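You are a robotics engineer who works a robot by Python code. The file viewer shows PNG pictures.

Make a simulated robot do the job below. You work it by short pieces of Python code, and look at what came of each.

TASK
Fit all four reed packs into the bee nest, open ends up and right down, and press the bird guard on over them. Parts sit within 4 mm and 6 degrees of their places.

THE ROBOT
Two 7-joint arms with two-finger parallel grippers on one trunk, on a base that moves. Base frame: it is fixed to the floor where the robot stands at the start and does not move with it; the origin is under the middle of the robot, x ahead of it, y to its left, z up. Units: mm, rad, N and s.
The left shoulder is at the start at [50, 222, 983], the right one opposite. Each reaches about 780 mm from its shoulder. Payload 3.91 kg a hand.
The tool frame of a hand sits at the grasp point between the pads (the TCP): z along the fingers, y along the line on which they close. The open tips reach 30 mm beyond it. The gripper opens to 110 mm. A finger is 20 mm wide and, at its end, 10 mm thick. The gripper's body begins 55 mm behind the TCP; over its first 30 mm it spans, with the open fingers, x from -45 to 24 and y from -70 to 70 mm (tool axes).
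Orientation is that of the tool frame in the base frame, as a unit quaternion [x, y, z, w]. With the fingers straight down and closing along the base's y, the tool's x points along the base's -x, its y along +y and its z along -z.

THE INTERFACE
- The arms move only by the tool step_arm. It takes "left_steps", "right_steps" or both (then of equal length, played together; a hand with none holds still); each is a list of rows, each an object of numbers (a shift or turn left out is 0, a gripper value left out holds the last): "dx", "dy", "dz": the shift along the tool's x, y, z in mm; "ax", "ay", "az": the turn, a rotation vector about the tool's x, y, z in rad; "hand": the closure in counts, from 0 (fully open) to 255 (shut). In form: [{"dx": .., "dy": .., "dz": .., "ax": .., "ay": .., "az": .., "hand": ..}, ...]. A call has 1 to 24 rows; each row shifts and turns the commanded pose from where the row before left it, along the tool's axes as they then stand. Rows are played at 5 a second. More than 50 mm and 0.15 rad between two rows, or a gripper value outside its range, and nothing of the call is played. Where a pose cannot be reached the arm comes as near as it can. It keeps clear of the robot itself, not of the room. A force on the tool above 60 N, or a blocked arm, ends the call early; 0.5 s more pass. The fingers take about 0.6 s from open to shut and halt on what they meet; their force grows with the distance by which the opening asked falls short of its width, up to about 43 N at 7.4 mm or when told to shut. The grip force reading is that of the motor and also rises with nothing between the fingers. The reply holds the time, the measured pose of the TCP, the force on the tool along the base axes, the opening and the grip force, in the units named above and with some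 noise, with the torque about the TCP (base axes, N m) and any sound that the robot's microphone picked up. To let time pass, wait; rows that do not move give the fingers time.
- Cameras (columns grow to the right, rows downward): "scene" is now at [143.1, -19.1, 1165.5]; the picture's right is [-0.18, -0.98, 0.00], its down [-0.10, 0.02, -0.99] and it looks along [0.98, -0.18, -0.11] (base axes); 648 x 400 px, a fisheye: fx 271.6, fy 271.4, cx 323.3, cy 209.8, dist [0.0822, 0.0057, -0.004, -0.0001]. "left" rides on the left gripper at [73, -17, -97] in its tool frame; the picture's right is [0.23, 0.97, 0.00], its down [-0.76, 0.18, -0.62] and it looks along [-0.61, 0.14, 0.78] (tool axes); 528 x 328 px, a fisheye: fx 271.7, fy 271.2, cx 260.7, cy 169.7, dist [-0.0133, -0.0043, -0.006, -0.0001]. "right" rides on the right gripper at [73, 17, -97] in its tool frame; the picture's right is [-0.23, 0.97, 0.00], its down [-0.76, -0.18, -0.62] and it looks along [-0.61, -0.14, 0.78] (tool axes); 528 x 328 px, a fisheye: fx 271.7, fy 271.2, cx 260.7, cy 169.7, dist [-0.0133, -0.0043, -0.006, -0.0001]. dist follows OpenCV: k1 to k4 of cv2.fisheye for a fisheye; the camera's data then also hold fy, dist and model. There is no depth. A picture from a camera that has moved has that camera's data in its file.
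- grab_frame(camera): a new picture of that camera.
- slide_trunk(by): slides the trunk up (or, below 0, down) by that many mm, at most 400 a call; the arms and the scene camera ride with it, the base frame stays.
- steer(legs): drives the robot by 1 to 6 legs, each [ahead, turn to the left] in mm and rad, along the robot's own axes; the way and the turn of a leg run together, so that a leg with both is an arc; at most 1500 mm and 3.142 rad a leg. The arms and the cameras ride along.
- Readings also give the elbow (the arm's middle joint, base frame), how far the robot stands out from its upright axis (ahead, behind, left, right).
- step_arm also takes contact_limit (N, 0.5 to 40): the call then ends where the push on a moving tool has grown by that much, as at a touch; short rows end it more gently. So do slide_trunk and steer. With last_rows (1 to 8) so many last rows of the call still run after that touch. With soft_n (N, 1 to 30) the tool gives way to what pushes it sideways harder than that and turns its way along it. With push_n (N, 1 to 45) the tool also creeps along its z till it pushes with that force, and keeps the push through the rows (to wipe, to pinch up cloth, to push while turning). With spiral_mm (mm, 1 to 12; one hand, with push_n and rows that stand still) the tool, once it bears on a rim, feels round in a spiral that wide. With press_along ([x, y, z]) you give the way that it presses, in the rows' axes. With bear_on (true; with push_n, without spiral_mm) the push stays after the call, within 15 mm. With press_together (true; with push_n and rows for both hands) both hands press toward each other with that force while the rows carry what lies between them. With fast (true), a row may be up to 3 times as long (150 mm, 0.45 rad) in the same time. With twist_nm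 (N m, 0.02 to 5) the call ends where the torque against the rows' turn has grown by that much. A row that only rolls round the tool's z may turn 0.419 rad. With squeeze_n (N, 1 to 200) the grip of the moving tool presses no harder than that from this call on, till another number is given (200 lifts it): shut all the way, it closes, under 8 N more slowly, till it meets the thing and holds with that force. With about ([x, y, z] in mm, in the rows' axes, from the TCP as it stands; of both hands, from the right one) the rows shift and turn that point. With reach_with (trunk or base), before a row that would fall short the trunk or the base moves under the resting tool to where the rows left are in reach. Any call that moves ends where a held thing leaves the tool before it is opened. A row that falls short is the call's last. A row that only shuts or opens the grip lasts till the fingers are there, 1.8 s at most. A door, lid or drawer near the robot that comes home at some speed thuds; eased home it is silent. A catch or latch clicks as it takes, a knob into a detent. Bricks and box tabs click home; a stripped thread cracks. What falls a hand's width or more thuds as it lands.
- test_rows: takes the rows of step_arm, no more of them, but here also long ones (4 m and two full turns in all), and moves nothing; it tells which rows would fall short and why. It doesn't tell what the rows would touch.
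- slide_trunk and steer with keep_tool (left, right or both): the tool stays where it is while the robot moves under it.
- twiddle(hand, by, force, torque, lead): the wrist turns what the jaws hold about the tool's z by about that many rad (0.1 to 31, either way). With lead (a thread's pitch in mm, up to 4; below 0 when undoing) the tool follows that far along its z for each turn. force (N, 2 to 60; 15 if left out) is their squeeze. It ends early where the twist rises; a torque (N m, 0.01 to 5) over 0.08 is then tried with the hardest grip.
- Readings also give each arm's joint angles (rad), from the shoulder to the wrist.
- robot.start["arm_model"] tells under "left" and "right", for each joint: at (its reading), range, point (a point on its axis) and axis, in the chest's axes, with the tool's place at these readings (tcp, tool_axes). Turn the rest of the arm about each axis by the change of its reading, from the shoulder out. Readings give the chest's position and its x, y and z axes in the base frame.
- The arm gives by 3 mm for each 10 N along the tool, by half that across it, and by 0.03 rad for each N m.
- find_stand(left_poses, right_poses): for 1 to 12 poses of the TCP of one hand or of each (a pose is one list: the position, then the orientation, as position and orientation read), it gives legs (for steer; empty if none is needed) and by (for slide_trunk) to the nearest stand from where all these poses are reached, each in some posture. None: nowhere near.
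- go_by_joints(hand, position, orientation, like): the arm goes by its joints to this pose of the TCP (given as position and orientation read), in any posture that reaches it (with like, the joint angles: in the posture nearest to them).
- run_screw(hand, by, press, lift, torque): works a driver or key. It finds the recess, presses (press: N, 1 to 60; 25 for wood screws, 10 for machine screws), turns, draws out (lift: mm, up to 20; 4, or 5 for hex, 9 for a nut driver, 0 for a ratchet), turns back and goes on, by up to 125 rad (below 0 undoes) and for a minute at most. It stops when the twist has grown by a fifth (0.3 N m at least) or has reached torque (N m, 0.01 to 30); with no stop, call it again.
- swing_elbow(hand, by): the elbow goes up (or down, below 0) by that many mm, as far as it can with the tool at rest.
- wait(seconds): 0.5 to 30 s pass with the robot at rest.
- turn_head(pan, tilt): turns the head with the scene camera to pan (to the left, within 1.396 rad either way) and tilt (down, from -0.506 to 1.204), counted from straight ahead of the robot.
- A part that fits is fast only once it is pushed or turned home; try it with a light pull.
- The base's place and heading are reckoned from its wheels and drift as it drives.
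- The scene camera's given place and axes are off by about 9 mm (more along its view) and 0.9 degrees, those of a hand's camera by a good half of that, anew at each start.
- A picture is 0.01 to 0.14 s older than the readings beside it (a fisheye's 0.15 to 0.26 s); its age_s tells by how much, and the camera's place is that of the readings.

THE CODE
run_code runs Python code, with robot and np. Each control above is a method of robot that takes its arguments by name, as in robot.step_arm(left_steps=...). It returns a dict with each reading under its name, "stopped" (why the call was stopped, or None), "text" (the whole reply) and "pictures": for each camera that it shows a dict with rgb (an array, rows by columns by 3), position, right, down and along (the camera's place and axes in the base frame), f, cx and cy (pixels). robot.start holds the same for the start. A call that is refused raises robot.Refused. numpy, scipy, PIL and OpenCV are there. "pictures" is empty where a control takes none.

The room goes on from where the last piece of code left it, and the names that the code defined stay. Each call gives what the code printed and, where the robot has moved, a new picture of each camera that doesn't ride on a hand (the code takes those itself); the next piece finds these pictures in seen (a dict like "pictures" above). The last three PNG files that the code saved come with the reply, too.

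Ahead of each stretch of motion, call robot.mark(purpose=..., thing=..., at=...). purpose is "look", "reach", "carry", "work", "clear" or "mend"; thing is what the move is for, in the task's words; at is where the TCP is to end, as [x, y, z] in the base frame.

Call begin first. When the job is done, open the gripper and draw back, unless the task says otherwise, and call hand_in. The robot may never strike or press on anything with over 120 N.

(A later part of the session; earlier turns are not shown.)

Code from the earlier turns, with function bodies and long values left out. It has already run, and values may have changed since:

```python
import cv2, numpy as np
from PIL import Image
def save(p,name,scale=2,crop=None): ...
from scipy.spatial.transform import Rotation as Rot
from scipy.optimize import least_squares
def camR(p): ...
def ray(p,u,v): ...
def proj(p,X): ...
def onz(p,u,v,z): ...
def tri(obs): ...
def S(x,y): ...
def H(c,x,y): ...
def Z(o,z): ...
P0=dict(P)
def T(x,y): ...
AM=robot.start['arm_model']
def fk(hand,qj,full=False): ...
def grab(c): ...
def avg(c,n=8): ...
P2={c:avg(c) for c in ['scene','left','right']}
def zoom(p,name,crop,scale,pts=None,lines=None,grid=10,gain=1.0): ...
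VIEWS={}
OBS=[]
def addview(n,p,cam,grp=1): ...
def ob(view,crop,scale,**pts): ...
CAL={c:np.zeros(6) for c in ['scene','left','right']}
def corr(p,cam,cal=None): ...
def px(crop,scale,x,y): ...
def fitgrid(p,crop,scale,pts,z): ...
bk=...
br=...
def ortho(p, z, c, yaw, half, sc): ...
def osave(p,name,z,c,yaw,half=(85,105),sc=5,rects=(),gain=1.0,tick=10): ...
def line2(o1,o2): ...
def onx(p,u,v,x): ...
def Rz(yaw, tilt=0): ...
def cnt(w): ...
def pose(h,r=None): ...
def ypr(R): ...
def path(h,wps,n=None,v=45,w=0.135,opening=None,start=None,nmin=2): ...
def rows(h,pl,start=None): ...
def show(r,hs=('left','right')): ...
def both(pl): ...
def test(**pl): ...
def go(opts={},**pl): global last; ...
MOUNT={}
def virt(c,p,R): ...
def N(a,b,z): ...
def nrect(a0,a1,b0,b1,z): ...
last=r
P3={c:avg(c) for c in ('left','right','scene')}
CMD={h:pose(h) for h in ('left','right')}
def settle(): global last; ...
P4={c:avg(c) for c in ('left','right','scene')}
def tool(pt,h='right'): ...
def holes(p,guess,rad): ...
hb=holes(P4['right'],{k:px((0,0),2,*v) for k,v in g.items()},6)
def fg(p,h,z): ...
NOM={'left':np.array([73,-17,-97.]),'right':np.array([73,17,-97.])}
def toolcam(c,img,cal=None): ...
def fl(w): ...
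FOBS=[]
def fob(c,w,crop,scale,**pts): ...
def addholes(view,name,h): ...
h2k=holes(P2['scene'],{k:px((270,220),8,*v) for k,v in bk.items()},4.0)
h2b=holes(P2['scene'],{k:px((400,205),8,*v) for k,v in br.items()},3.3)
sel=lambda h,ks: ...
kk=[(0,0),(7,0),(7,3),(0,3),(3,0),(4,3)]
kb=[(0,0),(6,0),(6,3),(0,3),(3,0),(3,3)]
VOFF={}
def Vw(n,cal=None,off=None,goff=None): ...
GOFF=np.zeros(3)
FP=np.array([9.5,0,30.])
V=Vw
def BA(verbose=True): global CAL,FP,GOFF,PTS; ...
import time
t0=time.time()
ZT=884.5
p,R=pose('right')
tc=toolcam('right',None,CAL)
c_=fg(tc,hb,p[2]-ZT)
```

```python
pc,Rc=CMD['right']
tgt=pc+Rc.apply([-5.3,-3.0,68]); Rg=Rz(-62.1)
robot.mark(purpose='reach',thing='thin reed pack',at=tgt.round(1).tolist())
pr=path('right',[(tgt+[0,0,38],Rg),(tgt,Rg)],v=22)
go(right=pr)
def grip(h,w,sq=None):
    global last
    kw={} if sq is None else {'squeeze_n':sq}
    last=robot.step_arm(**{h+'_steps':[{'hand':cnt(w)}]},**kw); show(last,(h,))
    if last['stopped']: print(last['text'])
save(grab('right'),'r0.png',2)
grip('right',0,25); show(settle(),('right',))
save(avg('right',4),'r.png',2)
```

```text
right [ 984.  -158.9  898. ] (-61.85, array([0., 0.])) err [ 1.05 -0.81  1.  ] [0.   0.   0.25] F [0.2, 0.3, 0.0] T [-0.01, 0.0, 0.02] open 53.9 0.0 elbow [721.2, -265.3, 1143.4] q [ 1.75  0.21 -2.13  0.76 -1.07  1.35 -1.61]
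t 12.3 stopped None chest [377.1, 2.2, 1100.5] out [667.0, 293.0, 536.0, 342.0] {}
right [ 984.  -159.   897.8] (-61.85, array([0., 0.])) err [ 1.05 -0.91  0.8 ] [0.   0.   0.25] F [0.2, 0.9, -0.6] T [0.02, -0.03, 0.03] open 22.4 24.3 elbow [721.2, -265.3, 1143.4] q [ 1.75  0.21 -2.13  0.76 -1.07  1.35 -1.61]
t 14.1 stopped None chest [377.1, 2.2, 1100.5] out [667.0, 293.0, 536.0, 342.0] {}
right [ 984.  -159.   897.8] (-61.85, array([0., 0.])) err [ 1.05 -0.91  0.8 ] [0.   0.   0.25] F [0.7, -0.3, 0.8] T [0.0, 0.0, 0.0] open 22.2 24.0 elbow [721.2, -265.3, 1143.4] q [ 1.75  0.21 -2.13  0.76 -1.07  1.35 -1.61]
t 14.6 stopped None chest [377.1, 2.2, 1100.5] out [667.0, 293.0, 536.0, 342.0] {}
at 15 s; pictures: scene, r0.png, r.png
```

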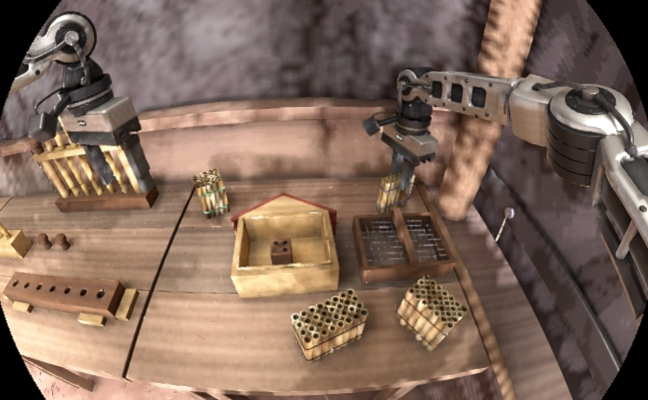

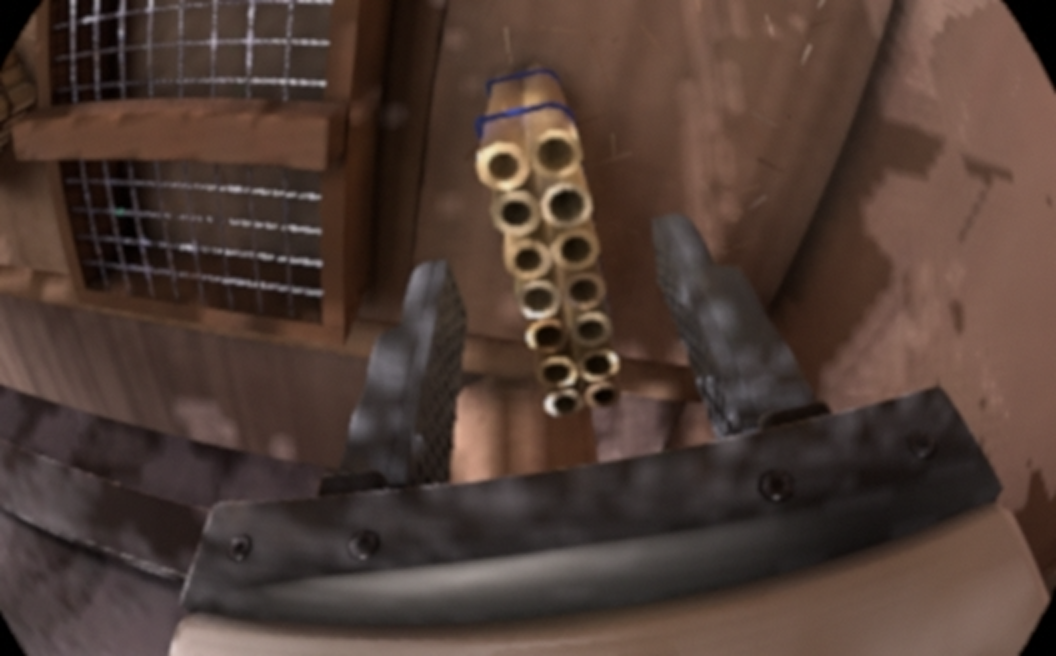

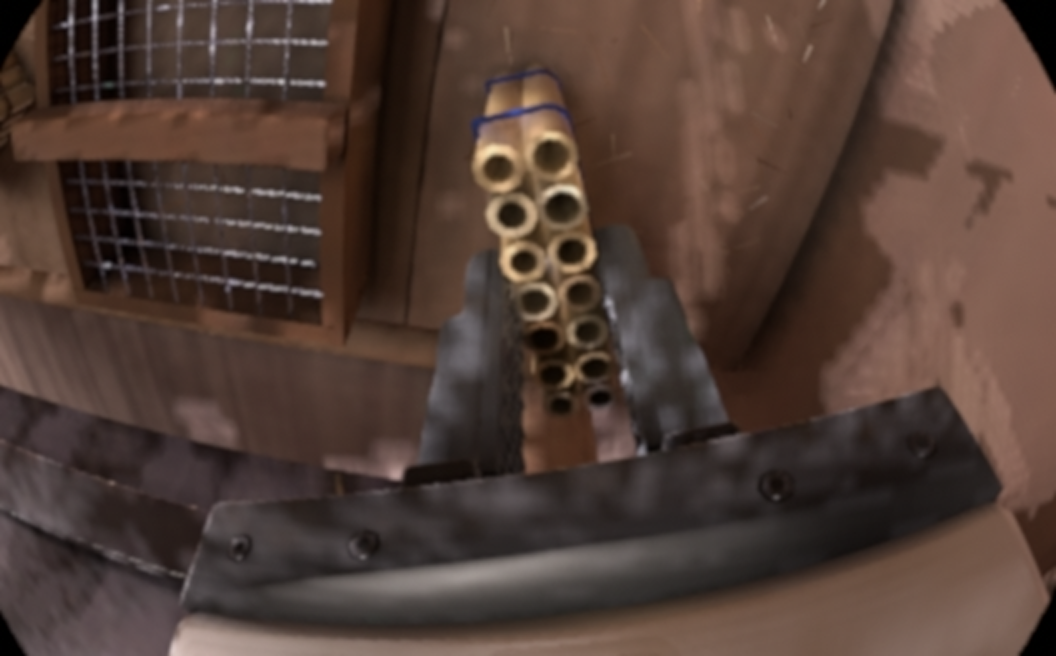

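```python
NC=np.array([817.6,68.5]); NY=np.radians(7.55)
pc,Rc=CMD['right']; tgt=N(-42.3,27,982); Rp=Rz(7.55-90)
robot.mark(purpose='carry',thing='thin reed pack',at=tgt.round(1).tolist())
pr=path('right',[(pc+[0,0,60],Rc),([950,-125,1002],Rz(-65)),(N(-36,5,1000),Rz(-81)),(tgt,Rp)],v=40)
print(len(pr)); t=robot.test_rows(**both({'right':pr}))['text']; print(t)
if 'every row' in t:
    go(right=pr); show(settle()); print(last['right_mean force'])
    def shot(n,cs=('left','right','scene'),k=8):
        Pn={c:avg(c,k) for c in cs}
        for c in Pn: addview(n+c[0],Pn[c],c,0); VIEWS[n+c[0]]['r']=last
        return Pn
    P5=shot('5')
    save(P5['right'],'r.png',2); save(P5['left'],'l.png',2); save(P5['scene'],'s.png',2)
```

```text
12
every row is in reach
right [ 927.4 -101.4 1005.9] (-67.41, array([ 0.16, -0.38])) err [ 155.28 -191.11   23.9 ] [-0.4  -0.11 15.04] F [0.9, -0.1, 0.0] T [-0.05, -0.05, -0.01] open 0.0 0.0 elbow [694.4, -275.9, 1218.8] q [ 2.03  0.25 -2.09  1.09 -1.    1.46 -1.26]
t 16.3 stopped stopped in row 7 (right hand): the held thing left the tool; the commanded pose is now the measured one chest [376.6, 1.0, 1099.0] out [610.0, 293.0, 536.0, 352.0] {}
t: 16.3
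left_position: [799.3, 304.8, 1030.6]
left_orientation: [0.106, 0.994, 0.0, -0.001]
left_contact_force: [0.0, 0.0, -0.6]
left_ft_torque: [0.0, -0.03, 0.02]
left_opening: 83.8
left_grasp_force: 0.1
left_joint angles: [2.236, 1.018, -2.028, 1.77, -1.222, 1.627, -2.677]
left_elbow: [564.6, 467.6, 1198.6]
right_position: [927.4, -101.4, 1005.9]
right_orientation: [0.555, 0.832, -0.002, 0.003]
right_contact_force: [0.9, -0.1, 0.0]
right_ft_torque: [-0.05, -0.05, -0.01]
right_opening: 0.0
right_grasp_force: 0.0
right_joint angles: [2.028, 0.246, -2.093, 1.094, -1.0, 1.456, -1.262]
right_elbow: [694.4, -275.9, 1218.8]
right joints allow a turn about the tool's z of: [4.363, -1.745]
trunk travel left (down, up): [-341.0, 142.0]
robot x, y, heading: [375.4, 6.9, 0.009]
stands out: [610.0, 293.0, 536.0, 352.0]
chest position: [376.6, 1.0, 1099.0]
chest axes: [[1.0, 0.0079, 0.0002], [-0.0079, 1.0, -0.0003], [-0.0002, 0.0003, 1.0]]
head pan, tilt: [-0.002, 0.749]
stopped in row 7 (right hand): the held thing left the tool; the commanded pose is now the measured one
left [ 799.4  304.7 1030.5] (-12.17, array([-0.11,  0.01])) err [-0.6 -0.3  0.5] [ 0.01  0.11 -0.17] F [-0.7, -0.2, 0.7] T [0.01, 0.01, 0.0] open 83.8 0.0 elbow [564.6, 467.6, 1198.6] q [ 2.24  1.02 -2.03  1.77 -1.22  1.63 -2.68]
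right [ 927.8 -103.3 1006.3] (-67.25, array([ 0.32, -0.35])) err [ 0.4 -1.9  0.4] [ 0.03 -0.16  0.16] F [-1.5, -0.1, -0.6] T [0.02, 0.02, 0.01] open 0.0 0.2 elbow [694.4, -275.9, 1218.8] q [ 2.03  0.25 -2.09  1.1  -1.    1.45 -1.26]
t 16.9 stopped None chest [376.7, 0.8, 1099.0] out [610.0, 293.0, 536.0, 354.0] {}
[-0.05, 0.11, 0.12]
at 17 s; pictures: scene, r.png, l.png, s.png
```

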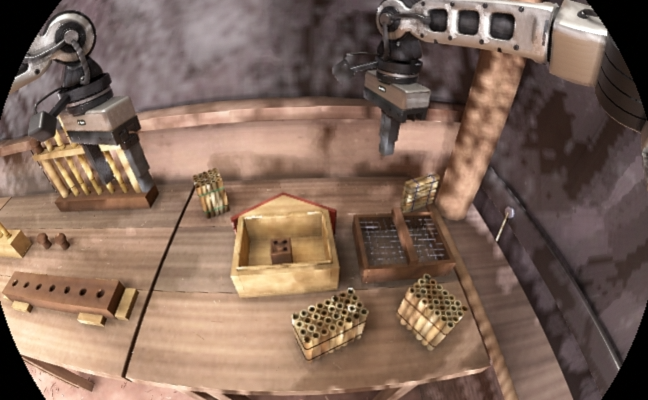

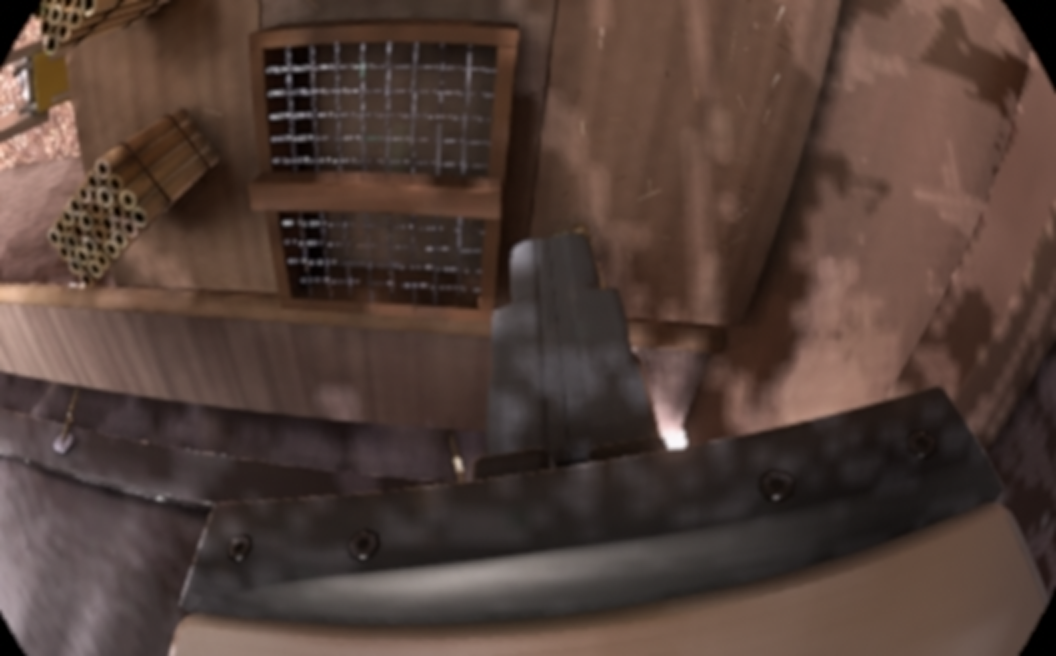

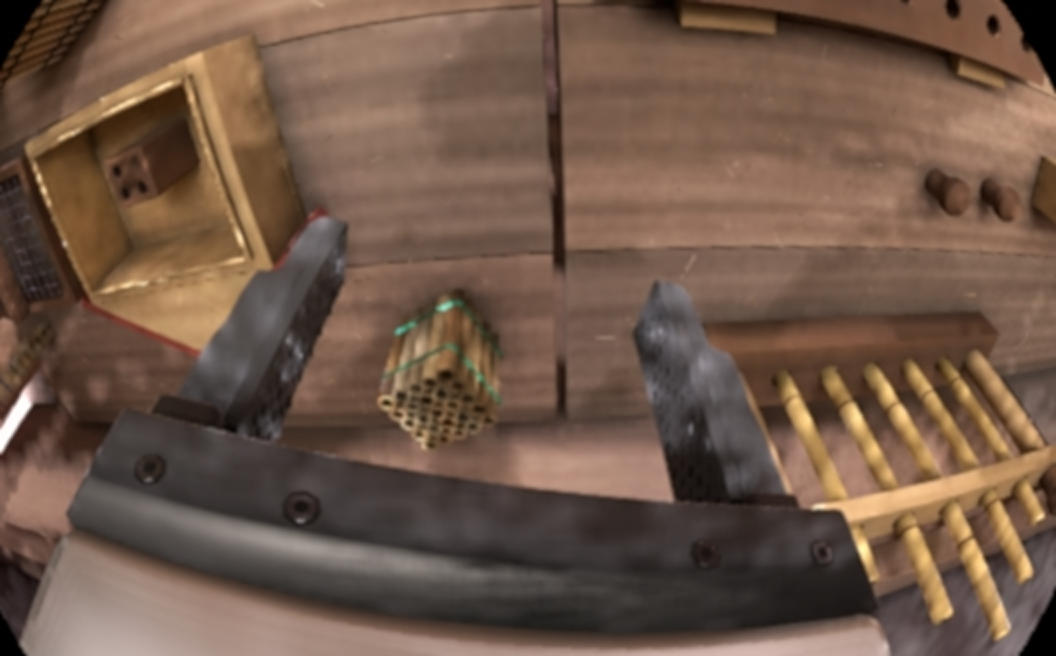

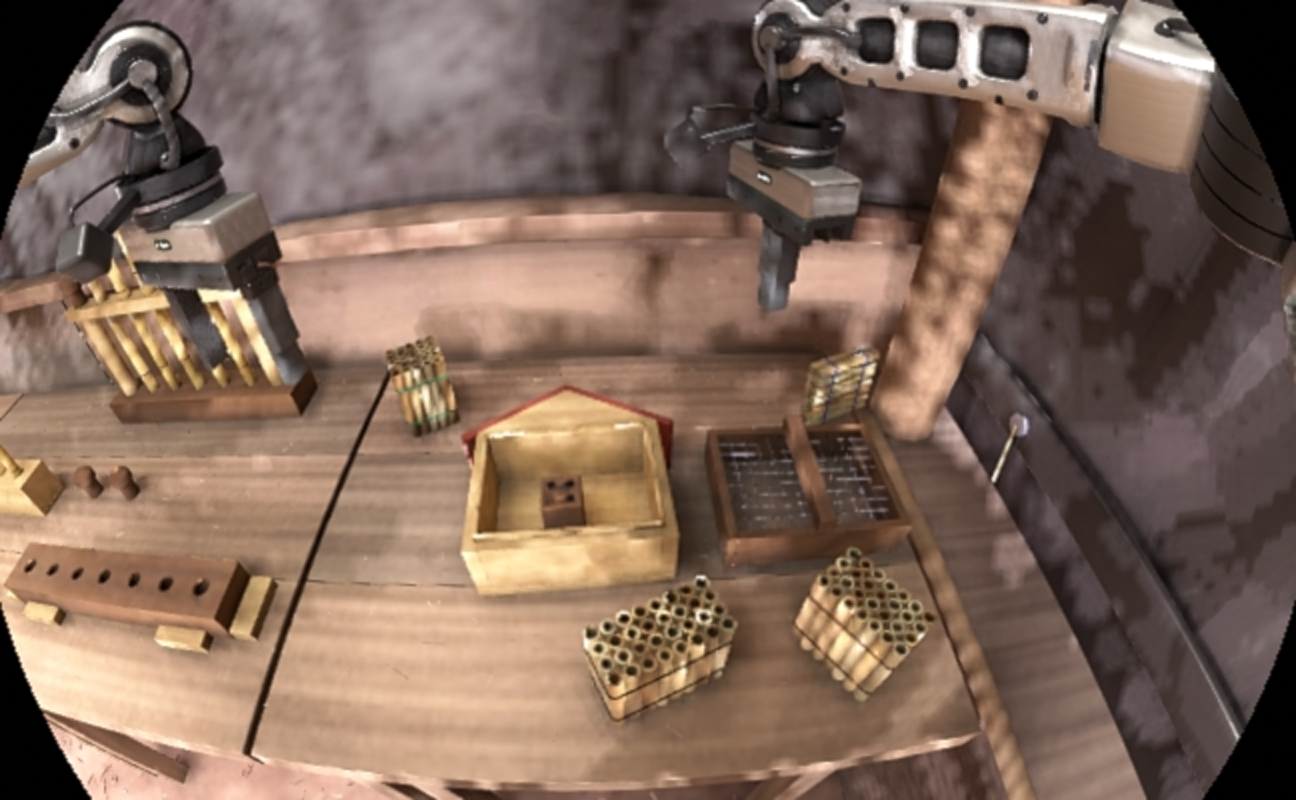

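```python
import shutil; shutil.copy('r0.png','keep_r0.png')
robot.mark(purpose='mend',thing='thin reed pack',at=[928,-103,1006])
grip('right',70); settle()
P6=shot('6')
save(P6['right'],'r.png',2)
zoom(P6['scene'],'s.png',(370,150,480,240),9,gain=1.2)
zoom(P6['right'],'r2.png',(220,90,360,220),7,gain=1.3)
```

```text
right [ 926.9 -103.1 1006.3] (-67.25, array([ 0.41, -0.41])) err [-0.5 -1.7  0.4] [-0.03 -0.25  0.16] F [-0.3, 0.2, 0.1] T [-0.03, 0.0, 0.0] open 70.3 0.0 elbow [694.4, -275.9, 1218.8] q [ 2.03  0.25 -2.09  1.09 -1.    1.45 -1.26]
t 18.1 stopped None chest [376.7, 0.8, 1099.0] out [610.0, 293.0, 536.0, 353.0] {}
at 19 s; pictures: scene, r.png, s.png, r2.png
```

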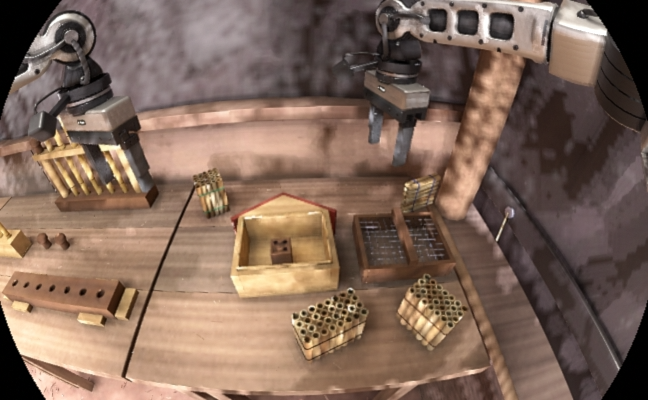

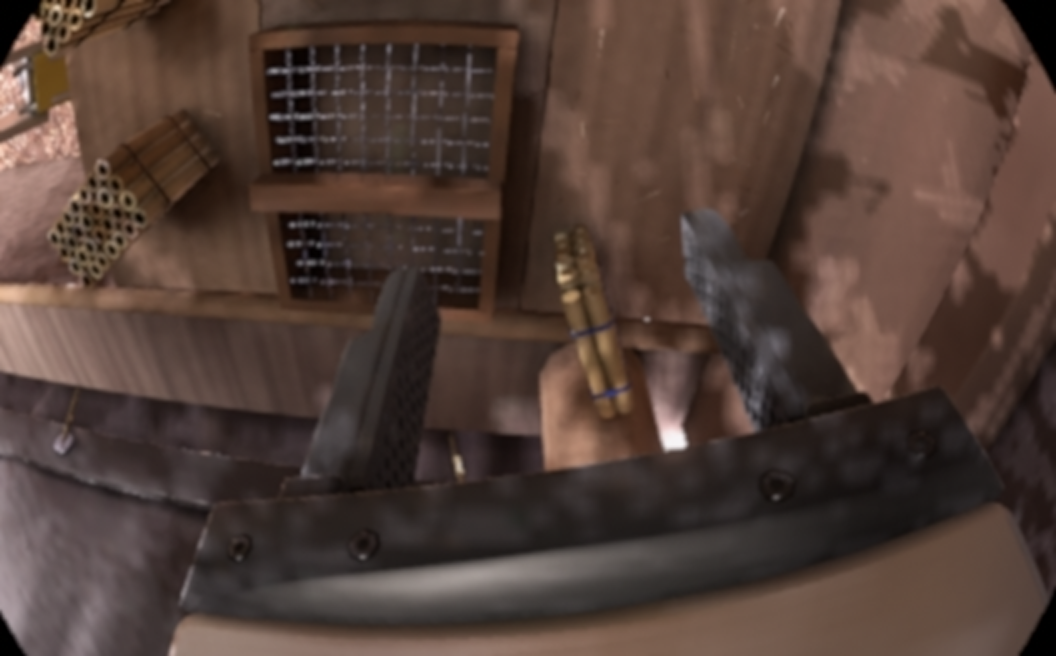

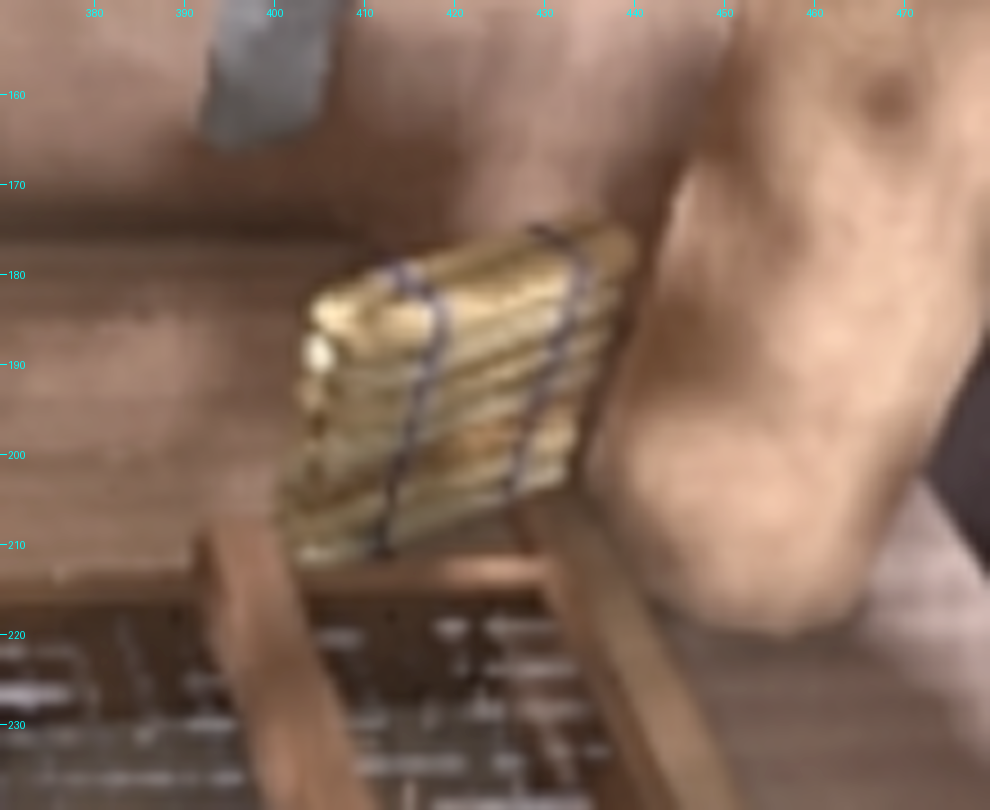

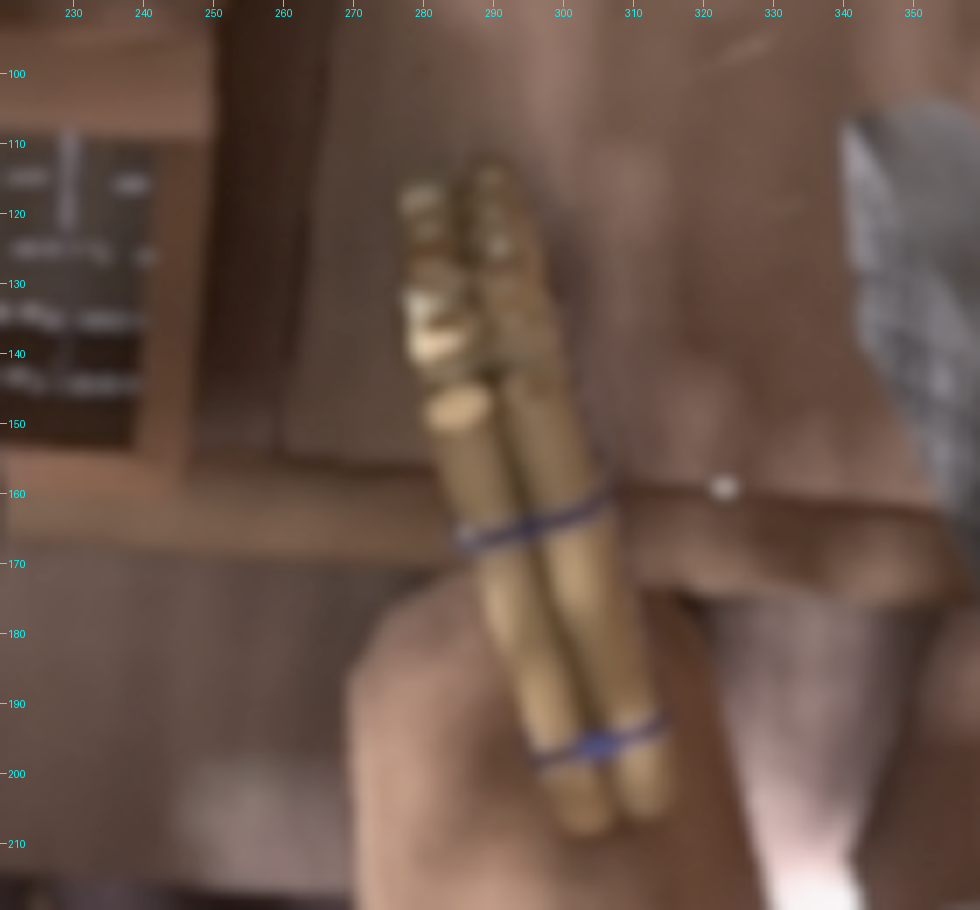

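```python
s6,r6=V('6s'),V('6r'); cs,cr=(370,150),(220,90)
for n,a,b in [('open near',(325,310),(458,408)),('band1',(412,276),(530,528)),('band2',(553,236),(598,746)),('bottom near',(300,552),(420,195))]:
    print(n,tri([(s6,*px(cs,9,*a)),(r6,*px(cr,7,*b))]))
for z in (880.5,):
    for b in [(458,408),(530,385),(530,528),(598,746),(585,835),(648,818),(462,545),(607,495),(535,764),(662,726)]: print(b,onz(r6,*px(cr,7,*b),z))
for b in [(420,195),(492,165)]: print(b,onz(r6,*px(cr,7,*b),803))
print('post',[onz(r6,*px(cr,7,*b),793) for b in [(350,680),(440,590),(680,600)]])
print('table edge',[onz(r6,*px(cr,7,*b),798) for b in [(290,455),(620,482),(900,510)]])
im=np.array(Image.open('keep_r0.png'))[:,:,:3]; im=cv2.resize(im,(528,328),interpolation=cv2.INTER_AREA)
g={(0,0):(501,166),(1,0):(515,212),(2,0):(527,259),(3,0):(538,299),(4,0):(547,335),(5,0):(556,372),(6,0):(564,402),(0,1):(555,152),(1,1):(566,203),(2,1):(575,247),(3,1):(584,289),(4,1):(592,328),(5,1):(598,364),(6,1):(603,395)}
tc=toolcam('right',im,CAL)
for z in (9,12,15): fitgrid(tc,(0,0),2,g,z)
```

```text
open near (array([ 953.92, -168.61,  887.11]), [array([ 0.4, -0.2]), array([ 0. , -0.9])])
band1 (array([ 970.27, -192.34,  884.18]), [array([-0.6,  0.4]), array([-0. ,  1.6])])
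band2 (array([ 993.65, -236.52,  881.19]), [array([-0.5,  0.4]), array([0. , 1.2])])
bottom near (array([ 955.72, -178.29,  808.93]), [array([-0.2,  0.1]), array([-0. ,  0.4])])
(458, 408) [ 955.61 -173.88  880.5 ]
(530, 385) [ 964.75 -168.35  880.5 ]
(530, 528) [ 970.89 -193.05  880.5 ]
(598, 746) [ 993.32 -235.26  880.5 ]
(585, 835) [ 997.07 -256.42  880.5 ]
(648, 818) [1006.81 -250.77  880.5 ]
(462, 545) [ 961.61 -197.83  880.5 ]
(607, 495) [ 980.68 -185.2   880.5 ]
(535, 764) [ 984.   -240.85  880.5 ]
(662, 726) [1002.64 -229.28  880.5 ]
(420, 195) [ 956.67 -180.7   803.  ]
(492, 165) [ 967.93 -172.58  803.  ]
post [array([ 967.95, -305.16,  793.  ]), array([ 981.91, -276.84,  793.  ]), array([1033.93, -271.27,  793.  ])]
table edge [array([ 944.16, -243.91,  798.  ]), array([1010.49, -239.49,  798.  ]), array([1071.72, -236.25,  798.  ])]
centre [5.01 1.02] pitch [11.45 11.01] size [80.16 22.03] ang -179.7 89.5 res 0.72
centre [3.   0.82] pitch [11.78 11.33] size [82.45 22.66] ang -179.7 89.5 res 0.74
centre [1.   0.62] pitch [12.11 11.64] size [84.75 23.29] ang -179.7 89.5 res 0.76
at 19 s; pictures: none, as the robot has not moved
```

```python
CMD['right']=pose('right')
yw=-62.3; e=np.array([np.cos(np.radians(yw+180)),np.sin(np.radians(yw+180)),0]); E0=np.array([959.3,-169.5,0])
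Rg=Rz(yw,42); G=E0-7.5*e+[0,0,873]; pre=G-Rg.apply([0,0,62])
print(G,pre,Rg.as_matrix())
pr=path('right',[(pre+[-4,6,35],Rz(yw-1,31)),(pre,Rg)],opening=50,v=35,w=0.12)
test(right=pr+[(G,Rg,None),(G+[-20,40,110],Rg,None),(N(-42,-30,1010),Rz(-78,-30),None),(N(-42,20,980),Rz(-82.45,-48),None),(N(-42,20,890),Rz(-82.45,-48),None)])
for a,b,g in pr: print(a,'tip',a+b.apply([10,0,30]),'cam',a+b.apply([73,10,-97]))
```

```text
[ 962.79 -176.14  873.  ] [ 943.5  -139.41  919.07] [[-0.35  0.89  0.31]
 [ 0.66  0.46 -0.59]
 [-0.67 -0.   -0.74]]
every row is in reach
[ 928.15 -106.89 1004.16] tip [925.06 -99.25 973.63] cam [ 906.09  -30.92 1096.79]
[ 930.58 -113.55  997.75] tip [ 928.66 -108.7   966.56] cam [ 903.99  -29.99 1082.3 ]
[ 933.17 -120.11  987.95] tip [ 932.59 -118.35  956.38] cam [ 901.88  -29.13 1062.65]
[ 935.68 -125.87  975.93] tip [ 936.49 -127.21  944.35] cam [ 900.05  -28.54 1039.93]
[ 938.11 -130.86  962.4 ] tip [ 940.36 -135.25  931.16] cam [ 898.56  -28.32 1014.93]
[ 940.47 -135.06  947.35] tip [ 944.22 -142.41  916.83] cam [897.53 -28.49 987.81]
[ 942.51 -138.13  929.07] tip [ 947.68 -148.07  899.5 ] cam [897.05 -28.91 958.13]
[ 943.5  -139.41  919.07] tip [ 949.38 -150.6   890.09] cam [896.97 -29.26 942.31]
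at 19 s; pictures: scene
```

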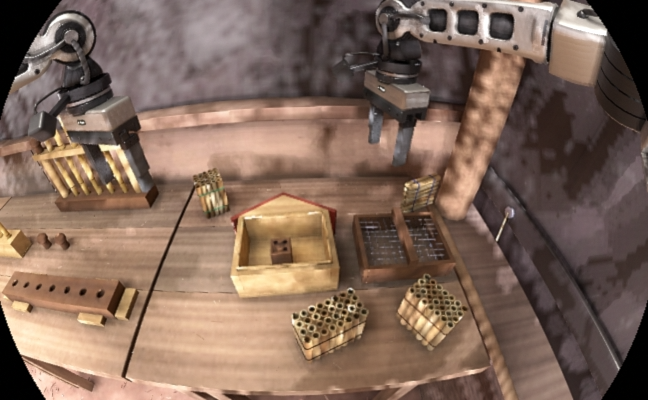

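```python
robot.mark(purpose='mend',thing='thin reed pack',at=pre.round(1).tolist())
go(right=pr); show(settle(),('right',))
P7=shot('7')
save(P7['right'],'r.png',2); zoom(P7['scene'],'s.png',(260,60,480,260),4.5,gain=1.2,grid=20)
```

```text
right [ 944.  -139.1  917.6] (-62.48, array([ 17.76, -34.04])) err [ 0.5   0.31 -1.47] [-0.06 -0.05 -0.17] F [-0.1, 0.1, -0.2] T [-0.03, 0.02, 0.03] open 49.7 0.1 elbow [713.9, -231.7, 1175.6] q [ 1.87  0.09 -2.22  1.25 -1.69  1.51 -0.93]
t 20.7 stopped None chest [377.1, 2.0, 1100.6] out [610.0, 293.0, 536.0, 305.0] {}
right [ 944.  -138.8  918. ] (-62.35, array([ 17.85, -33.81])) err [ 0.5   0.61 -1.07] [ 0.17 -0.01  0.03] F [-0.3, 0.5, 0.2] T [0.01, 0.02, 0.01] open 49.7 0.0 elbow [713.9, -231.7, 1175.6] q [ 1.87  0.09 -2.22  1.25 -1.69  1.51 -0.93]
t 21.2 stopped None chest [377.1, 2.1, 1100.6] out [610.0, 293.0, 536.0, 305.0] {}
at 21 s; pictures: scene, r.png, s.png
```

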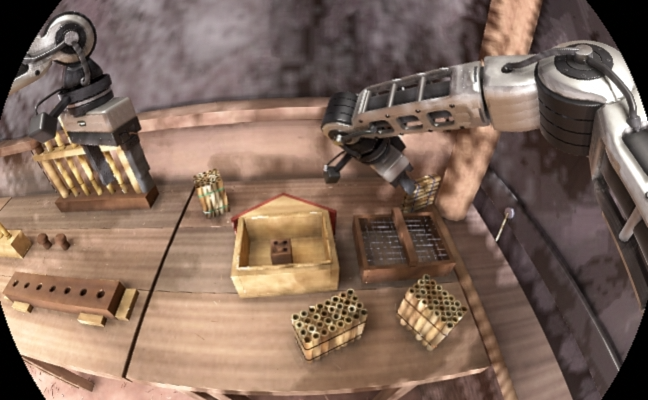

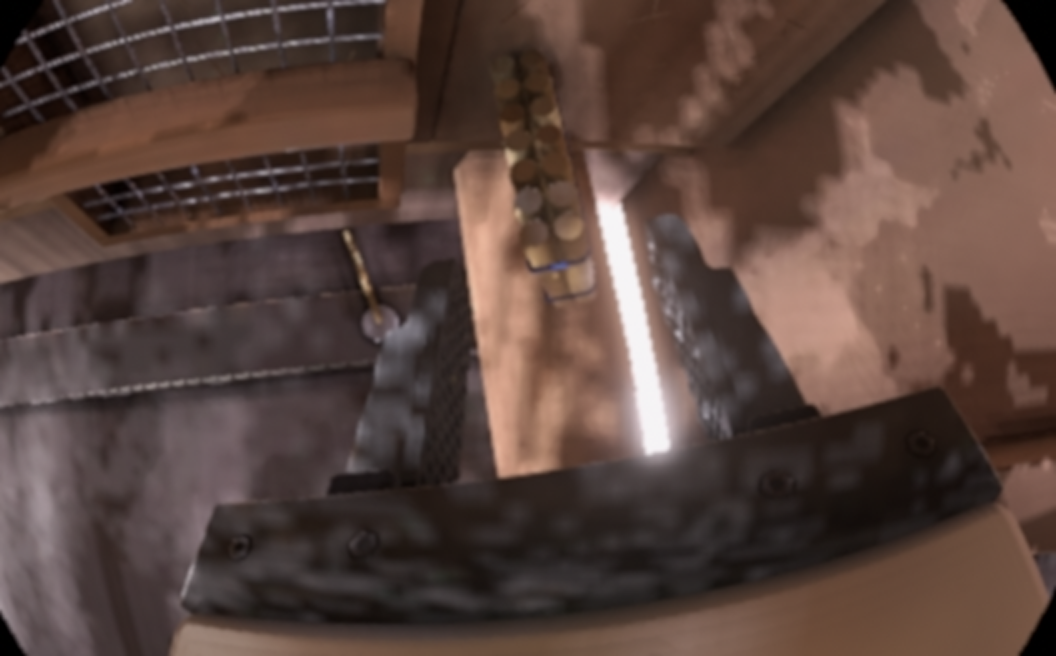

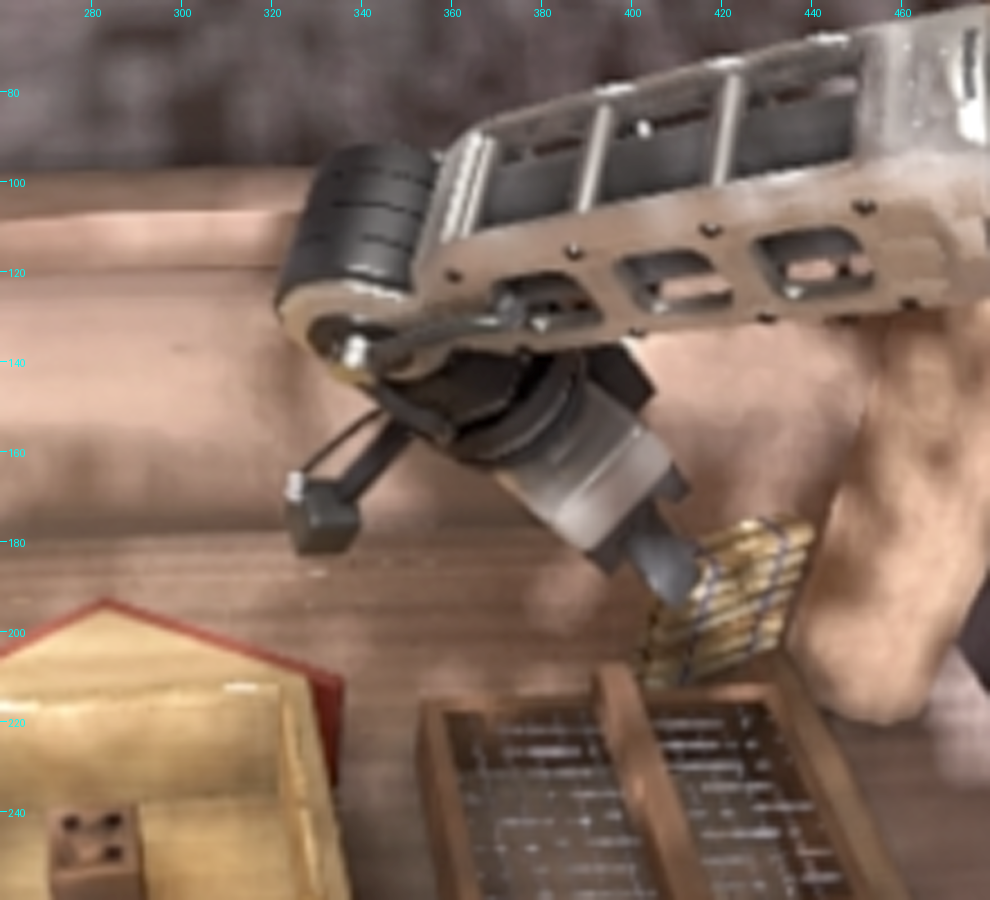

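```python
zoom(P7['right'],'r.png',(215,10,335,165),6.5,gain=1.6)
zoom(P2['scene'],'s.png',(165,110,230,185),12,gain=1.2)
zoom(P0['scene'],'s0.png',(235,295,370,370),8,gain=1.1)
```

```text
at 21 s; pictures: r.png, s.png, s0.png
```

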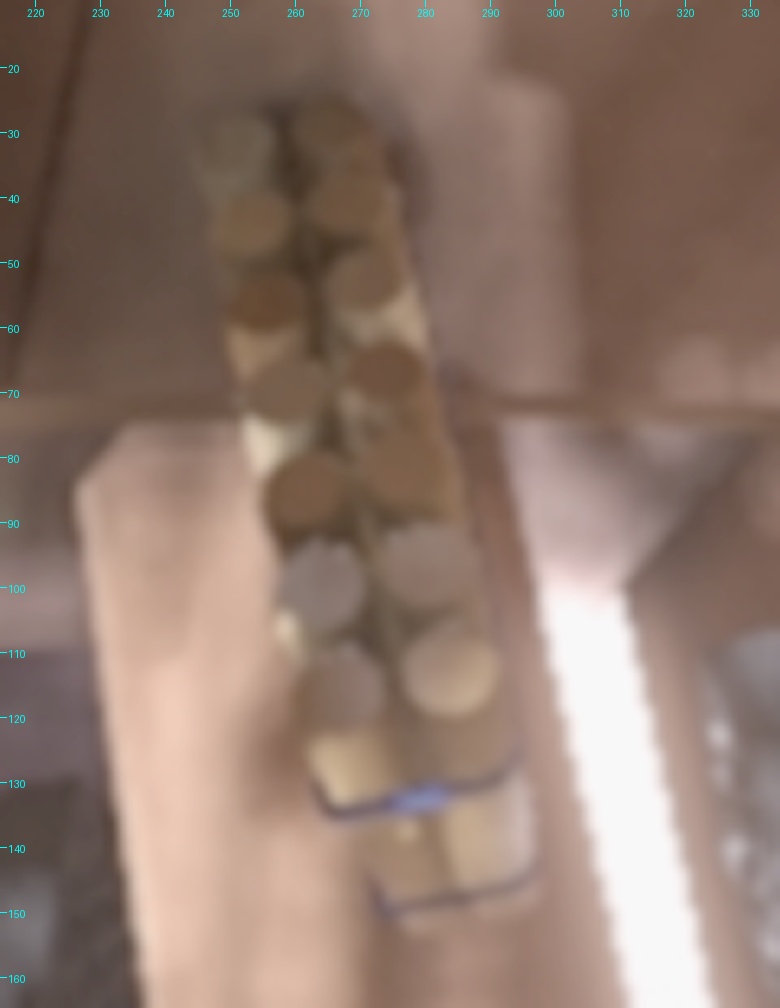

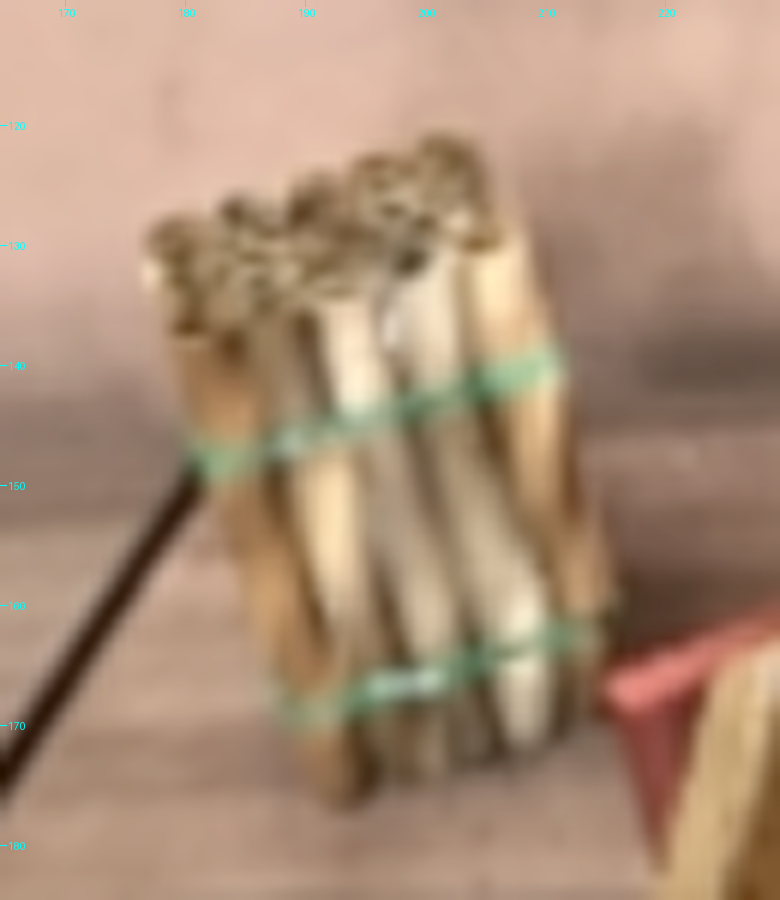

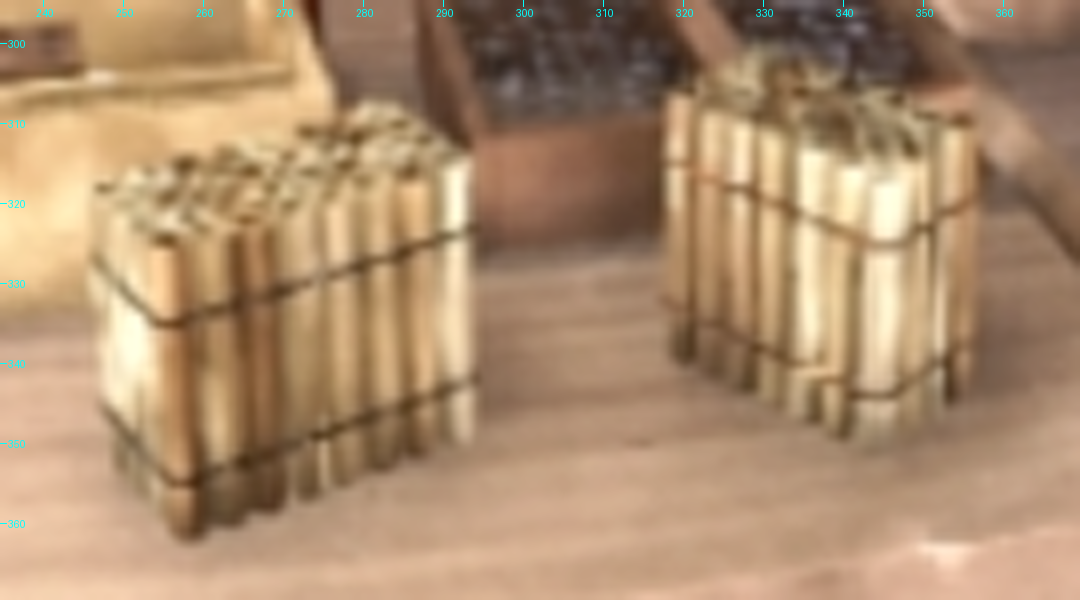

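```python
def chest(r=None):
    r=r or last; return np.array(r['chest position']),np.array(r['chest axes']).T
def simik(h,pl,q0=None,pr_=True):
    cp,cR=chest(); q=np.array(last[h+'_joint angles'] if q0 is None else q0,float); rng=np.array(AM[h]['range']); out=[]
    def err(q,p,R):
        a,b=fk(h,q); return np.r_[(p-(cp+cR@a))/300,Rot.from_matrix(R.as_matrix()@(cR@b).T).as_rotvec()]
    for p,R,_ in pl:
        for it in range(30):
            e=err(q,p,R)
            if np.abs(e).max()<1e-4: break
            J=np.array([(e-err(q+1e-5*d,p,R))/1e-5 for d in np.eye(7)]).T
            dq=J.T@np.linalg.solve(J@J.T+1e-4*np.eye(6),e); q=q+dq*min(1,0.1/np.abs(dq).max())
        pts=fk(h,q,True)[2]; bad=[i+1 for i in range(7) if not rng[i,0]+.05<q[i]<rng[i,1]-.05]
        if pr_: print(np.round(p),q,'elb',np.round(cp+cR@pts[3]),'wr',np.round(cp+cR@pts[5]),'cam',np.round(p+R.apply([73,0,-97])),bad or '')
    return q
r7=V('7r')
ends={(0,0):(340,688),(0,1):(448,668),(1,0):(321,585),(1,1):(428,562),(2,0):(305,493),(2,1):(405,470),(3,0):(287,390),(3,1):(383,370),(4,0):(265,302),(4,1):(364,278),(5,0):(252,225),(5,1):(345,205),(6,0):(238,148),(6,1):(330,128)}
XE=[]
for k,v in ends.items():
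    XE.append(onz(r7,*px((215,10),6.5,*v),880.5-5.6-11.8*k[0]))
def f(x):
    ee=np.array([np.cos(x[3]),np.sin(x[3]),0]); nn=np.array([ee[1],-ee[0],0])
    return np.concatenate([proj(r7,x[:3]+nn*(k[1]-.5)*11.3+[0,0,(3-k[0])*11.8])-px((215,10),6.5,*v) for k,v in ends.items()]+[[(x[2]-839.3)/2,(np.degrees(x[3])-117.7)]])
s=least_squares(f,[959,-169,839,2.05]); print(s.x,np.degrees(s.x[3]),np.abs(s.fun).max())
for n,a,b in [('band1',(530,528),(420,800)),('band2',(598,746),(462,900))]: print(n,tri([(r6,*px(cr,7,*a)),(r7,*px((215,10),6.5,*b))]))
E0=np.array([s.x[0],s.x[1],0]); Rg=Rz(yw,8); G=E0-30*e+[0,0,867]
HP=np.array([830,93,1005.]); RH=Rz(40,98)
p1=path('right',[(G-Rg.apply([0,0,55]),Rg),(G,Rg)],v=30); p2=path('right',[(G+[-6,12,75],Rg),([915,-90,1000],Rz(-35,40)),(HP,RH)],start=(G,Rg))
print(len(p1),len(p2)); q=simik('right',p1,pr_=False); simik('right',p2,q)
test(right=p1[-1:]+p2)
```

```text
[ 963.43 -177.86  838.98    2.05] 117.73693048513807 1.0333469036983587
band1 (array([ 970.23, -191.55,  882.57]), [array([-0.1,  0. ]), array([ 0.1, -0. ])])
band2 (array([ 992.79, -233.41,  882.36]), [array([ 0.2, -0.1]), array([-0.3,  0.1])])
8 21
[ 976. -202.  890.] [ 1.73  0.37 -2.01  0.97 -1.37  1.36 -1.49] elb [ 712. -307. 1136.] wr [ 964. -179. 1079.] cam [ 936. -126.  976.] 
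[ 973. -196.  931.] [ 1.8   0.37 -1.99  0.99 -1.35  1.43 -1.48] elb [ 708. -308. 1157.] wr [ 961. -172. 1120.] cam [ 933. -120. 1017.] 
[ 968. -186.  953.] [ 1.86  0.37 -2.    1.08 -1.38  1.44 -1.45] elb [ 704. -308. 1173.] wr [ 947. -155. 1139.] cam [ 921. -108. 1033.] 
[ 959. -170.  968.] [ 1.92  0.36 -2.02  1.21 -1.45  1.42 -1.4 ] elb [ 700. -307. 1190.] wr [ 923. -127. 1150.] cam [ 900.  -91. 1040.] 
[ 948. -151.  981.] [ 1.98  0.34 -2.04  1.33 -1.52  1.41 -1.34] elb [ 696. -301. 1205.] wr [ 896.  -98. 1156.] cam [ 879.  -72. 1042.] 
[ 936. -129.  991.] [ 2.02  0.31 -2.06  1.43 -1.59  1.41 -1.28] elb [ 693. -291. 1219.] wr [ 868.  -69. 1158.] cam [ 857.  -53. 1041.] 
[ 925. -109.  997.] [ 2.06  0.26 -2.07  1.52 -1.65  1.41 -1.23] elb [ 691. -278. 1230.] wr [ 840.  -42. 1154.] cam [ 836.  -35. 1036.] 
[ 915.  -90. 1000.] [ 2.09  0.21 -2.09  1.6  -1.73  1.42 -1.19] elb [ 690. -263. 1238.] wr [ 815.  -20. 1146.] cam [ 818.  -22. 1027.] 
[ 907.  -74. 1001.] [ 2.12  0.21 -2.1   1.71 -1.83  1.37 -1.11] elb [ 687. -263. 1245.] wr [ 788.  -15. 1137.] cam [ 802.  -16. 1020.] 
[ 899.  -57. 1002.] [ 2.13  0.2  -2.11  1.8  -1.95  1.33 -1.03] elb [ 684. -260. 1249.] wr [ 764.  -11. 1127.] cam [ 787.  -10. 1011.] 
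[ 891.  -41. 1002.] [ 2.14  0.19 -2.13  1.88 -2.08  1.3  -0.95] elb [ 683. -257. 1252.] wr [ 741.   -9. 1115.] cam [ 775.   -5. 1002.] 
[ 883.  -26. 1003.] [ 2.15  0.17 -2.14  1.95 -2.21  1.29 -0.87] elb [ 683. -252. 1253.] wr [ 722.   -9. 1102.] cam [765.  -0. 992.] 
[ 875.  -10. 1003.] [ 2.14  0.15 -2.16  2.01 -2.36  1.3  -0.81] elb [ 684. -246. 1252.] wr [ 706.  -10. 1089.] cam [757.   4. 983.] 
[ 868.    5. 1004.] [ 2.13  0.13 -2.19  2.06 -2.51  1.31 -0.74] elb [ 686. -240. 1250.] wr [ 692.  -11. 1074.] cam [751.   8. 973.] 
[ 861.   20. 1004.] [ 2.12  0.11 -2.22  2.09 -2.67  1.33 -0.7 ] elb [ 689. -234. 1246.] wr [ 682.  -14. 1058.] cam [747.  12. 963.] 
[ 855.   34. 1004.] [ 2.1   0.08 -2.25  2.11 -2.83  1.35 -0.66] elb [ 692. -227. 1240.] wr [ 676.  -17. 1043.] cam [746.  16. 954.] [5]
[ 848.   49. 1005.] [ 2.08  0.06 -2.29  2.11 -2.98  1.38 -0.62] elb [ 695. -220. 1234.] wr [ 672.  -20. 1027.] cam [747.  20. 944.] [5]
[ 842.   62. 1005.] [ 2.06  0.03 -2.34  2.1  -3.14  1.39 -0.6 ] elb [ 698. -212. 1228.] wr [ 673.  -23. 1012.] cam [750.  25. 936.] [5]
[ 837.   76. 1005.] [ 2.04  0.   -2.38  2.08 -3.29  1.41 -0.57] elb [ 701. -205. 1222.] wr [676. -25. 997.] cam [755.  30. 928.] [5]
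[ 832.   87. 1005.] [ 2.02 -0.02 -2.43  2.05 -3.42  1.42 -0.55] elb [ 703. -198. 1216.] wr [682. -27. 985.] cam [761.  35. 922.] [5]
[ 830.   93. 1005.] [ 2.01 -0.03 -2.45  2.03 -3.49  1.43 -0.54] elb [ 704. -195. 1213.] wr [686. -28. 979.] cam [764.  38. 919.] [5]
right hand would fall short: row 19, 20, 21, 22 (row 19: joint 3, 5 at its end (1 is at the shoulder); short by 8.0 mm and 0.087 rad; another posture of the arm reaches the last pose; with reach_with the robot looks for a place from which the rows are in reach)
at 21 s; pictures: scene
```

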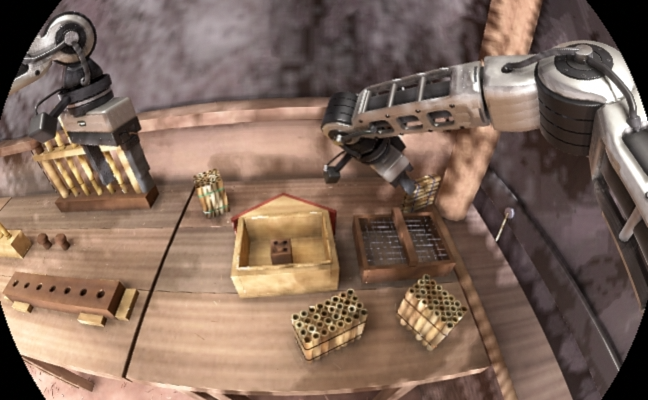

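```python
E0=np.array([961.6,-174.6,0]); Rg=Rz(yw,5); G=E0-28*e+[0,0,867]
p1=path('right',[(G-Rg.apply([0,0,55]),Rg),(G,Rg)],v=30); q1=simik('right',p1,pr_=False)
for HP,ps,ta in [([860,40,1020],-10,70),([860,40,1020],-10,80),([860,40,1020],0,70),([860,40,1020],0,80),([860,40,1020],-20,85),([860,40,1020],-20,95),([880,20,1040],-10,85),([880,20,1040],0,80),([880,20,1040],10,70),([880,0,1040],-20,95)]:
    RH=Rz(ps,ta); p2=path('right',[(G+[-6,12,75],Rg),([935,-130,1010],Rz(-50,30)),(HP,RH)],start=(G,Rg))
    q=simik('right',p2,q1,pr_=False); cp,cR=chest(); pts=fk('right',q,True)[2]
    print(HP,ps,ta,len(p2),q,np.round(cp+pts[3]),np.round(cp+pts[5]),robot.test_rows(**both({'right':p1[-1:]+p2}))['text'][:90])
```

```text
[860, 40, 1020] -10 70 14 [ 2.2  -0.16 -2.15  1.84 -2.16  1.48 -0.85] [ 669. -157. 1264.] [ 685.   69. 1085.] every row is in reach
[860, 40, 1020] -10 80 15 [ 2.2  -0.24 -2.23  1.85 -2.26  1.58 -0.72] [ 665. -133. 1258.] [ 676.   70. 1053.] every row is in reach
[860, 40, 1020] 0 70 15 [ 2.2  -0.06 -2.16  1.95 -2.33  1.38 -0.87] [ 673. -187. 1267.] [ 682.   38. 1085.] every row is in reach
[860, 40, 1020] 0 80 16 [ 2.2  -0.15 -2.24  1.96 -2.46  1.49 -0.72] [ 670. -161. 1263.] [ 673.   38. 1053.] every row is in reach
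[860, 40, 1020] -20 85 15 [ 2.17 -0.37 -2.27  1.7  -2.14  1.71 -0.69] [ 659.  -98. 1243.] [ 683.  102. 1037.] every row is in reach
[860, 40, 1020] -20 95 16 [ 2.14 -0.46 -2.36  1.67 -2.2   1.8  -0.62] [ 654.  -75. 1229.] [ 683.  102. 1004.] every row is in reach
[880, 20, 1040] -10 85 15 [ 2.22 -0.2  -2.28  1.86 -2.35  1.58 -0.71] [ 664. -147. 1266.] [ 694.   50. 1057.] every row is in reach
[880, 20, 1040] 0 80 16 [ 2.23 -0.05 -2.25  1.97 -2.49  1.43 -0.78] [ 670. -191. 1272.] [ 693.   17. 1073.] every row is in reach
[880, 20, 1040] 10 70 16 [ 2.2   0.16 -2.16  2.02 -2.51  1.19 -1.01] [ 673. -251. 1267.] [ 704.  -14. 1105.] every row is in reach
[880, 0, 1040] -20 95 16 [ 2.19 -0.32 -2.39  1.77 -2.27  1.76 -0.62] [ 662. -112. 1250.] [ 703.   62. 1024.] every row is in reach
at 21 s; pictures: scene
```

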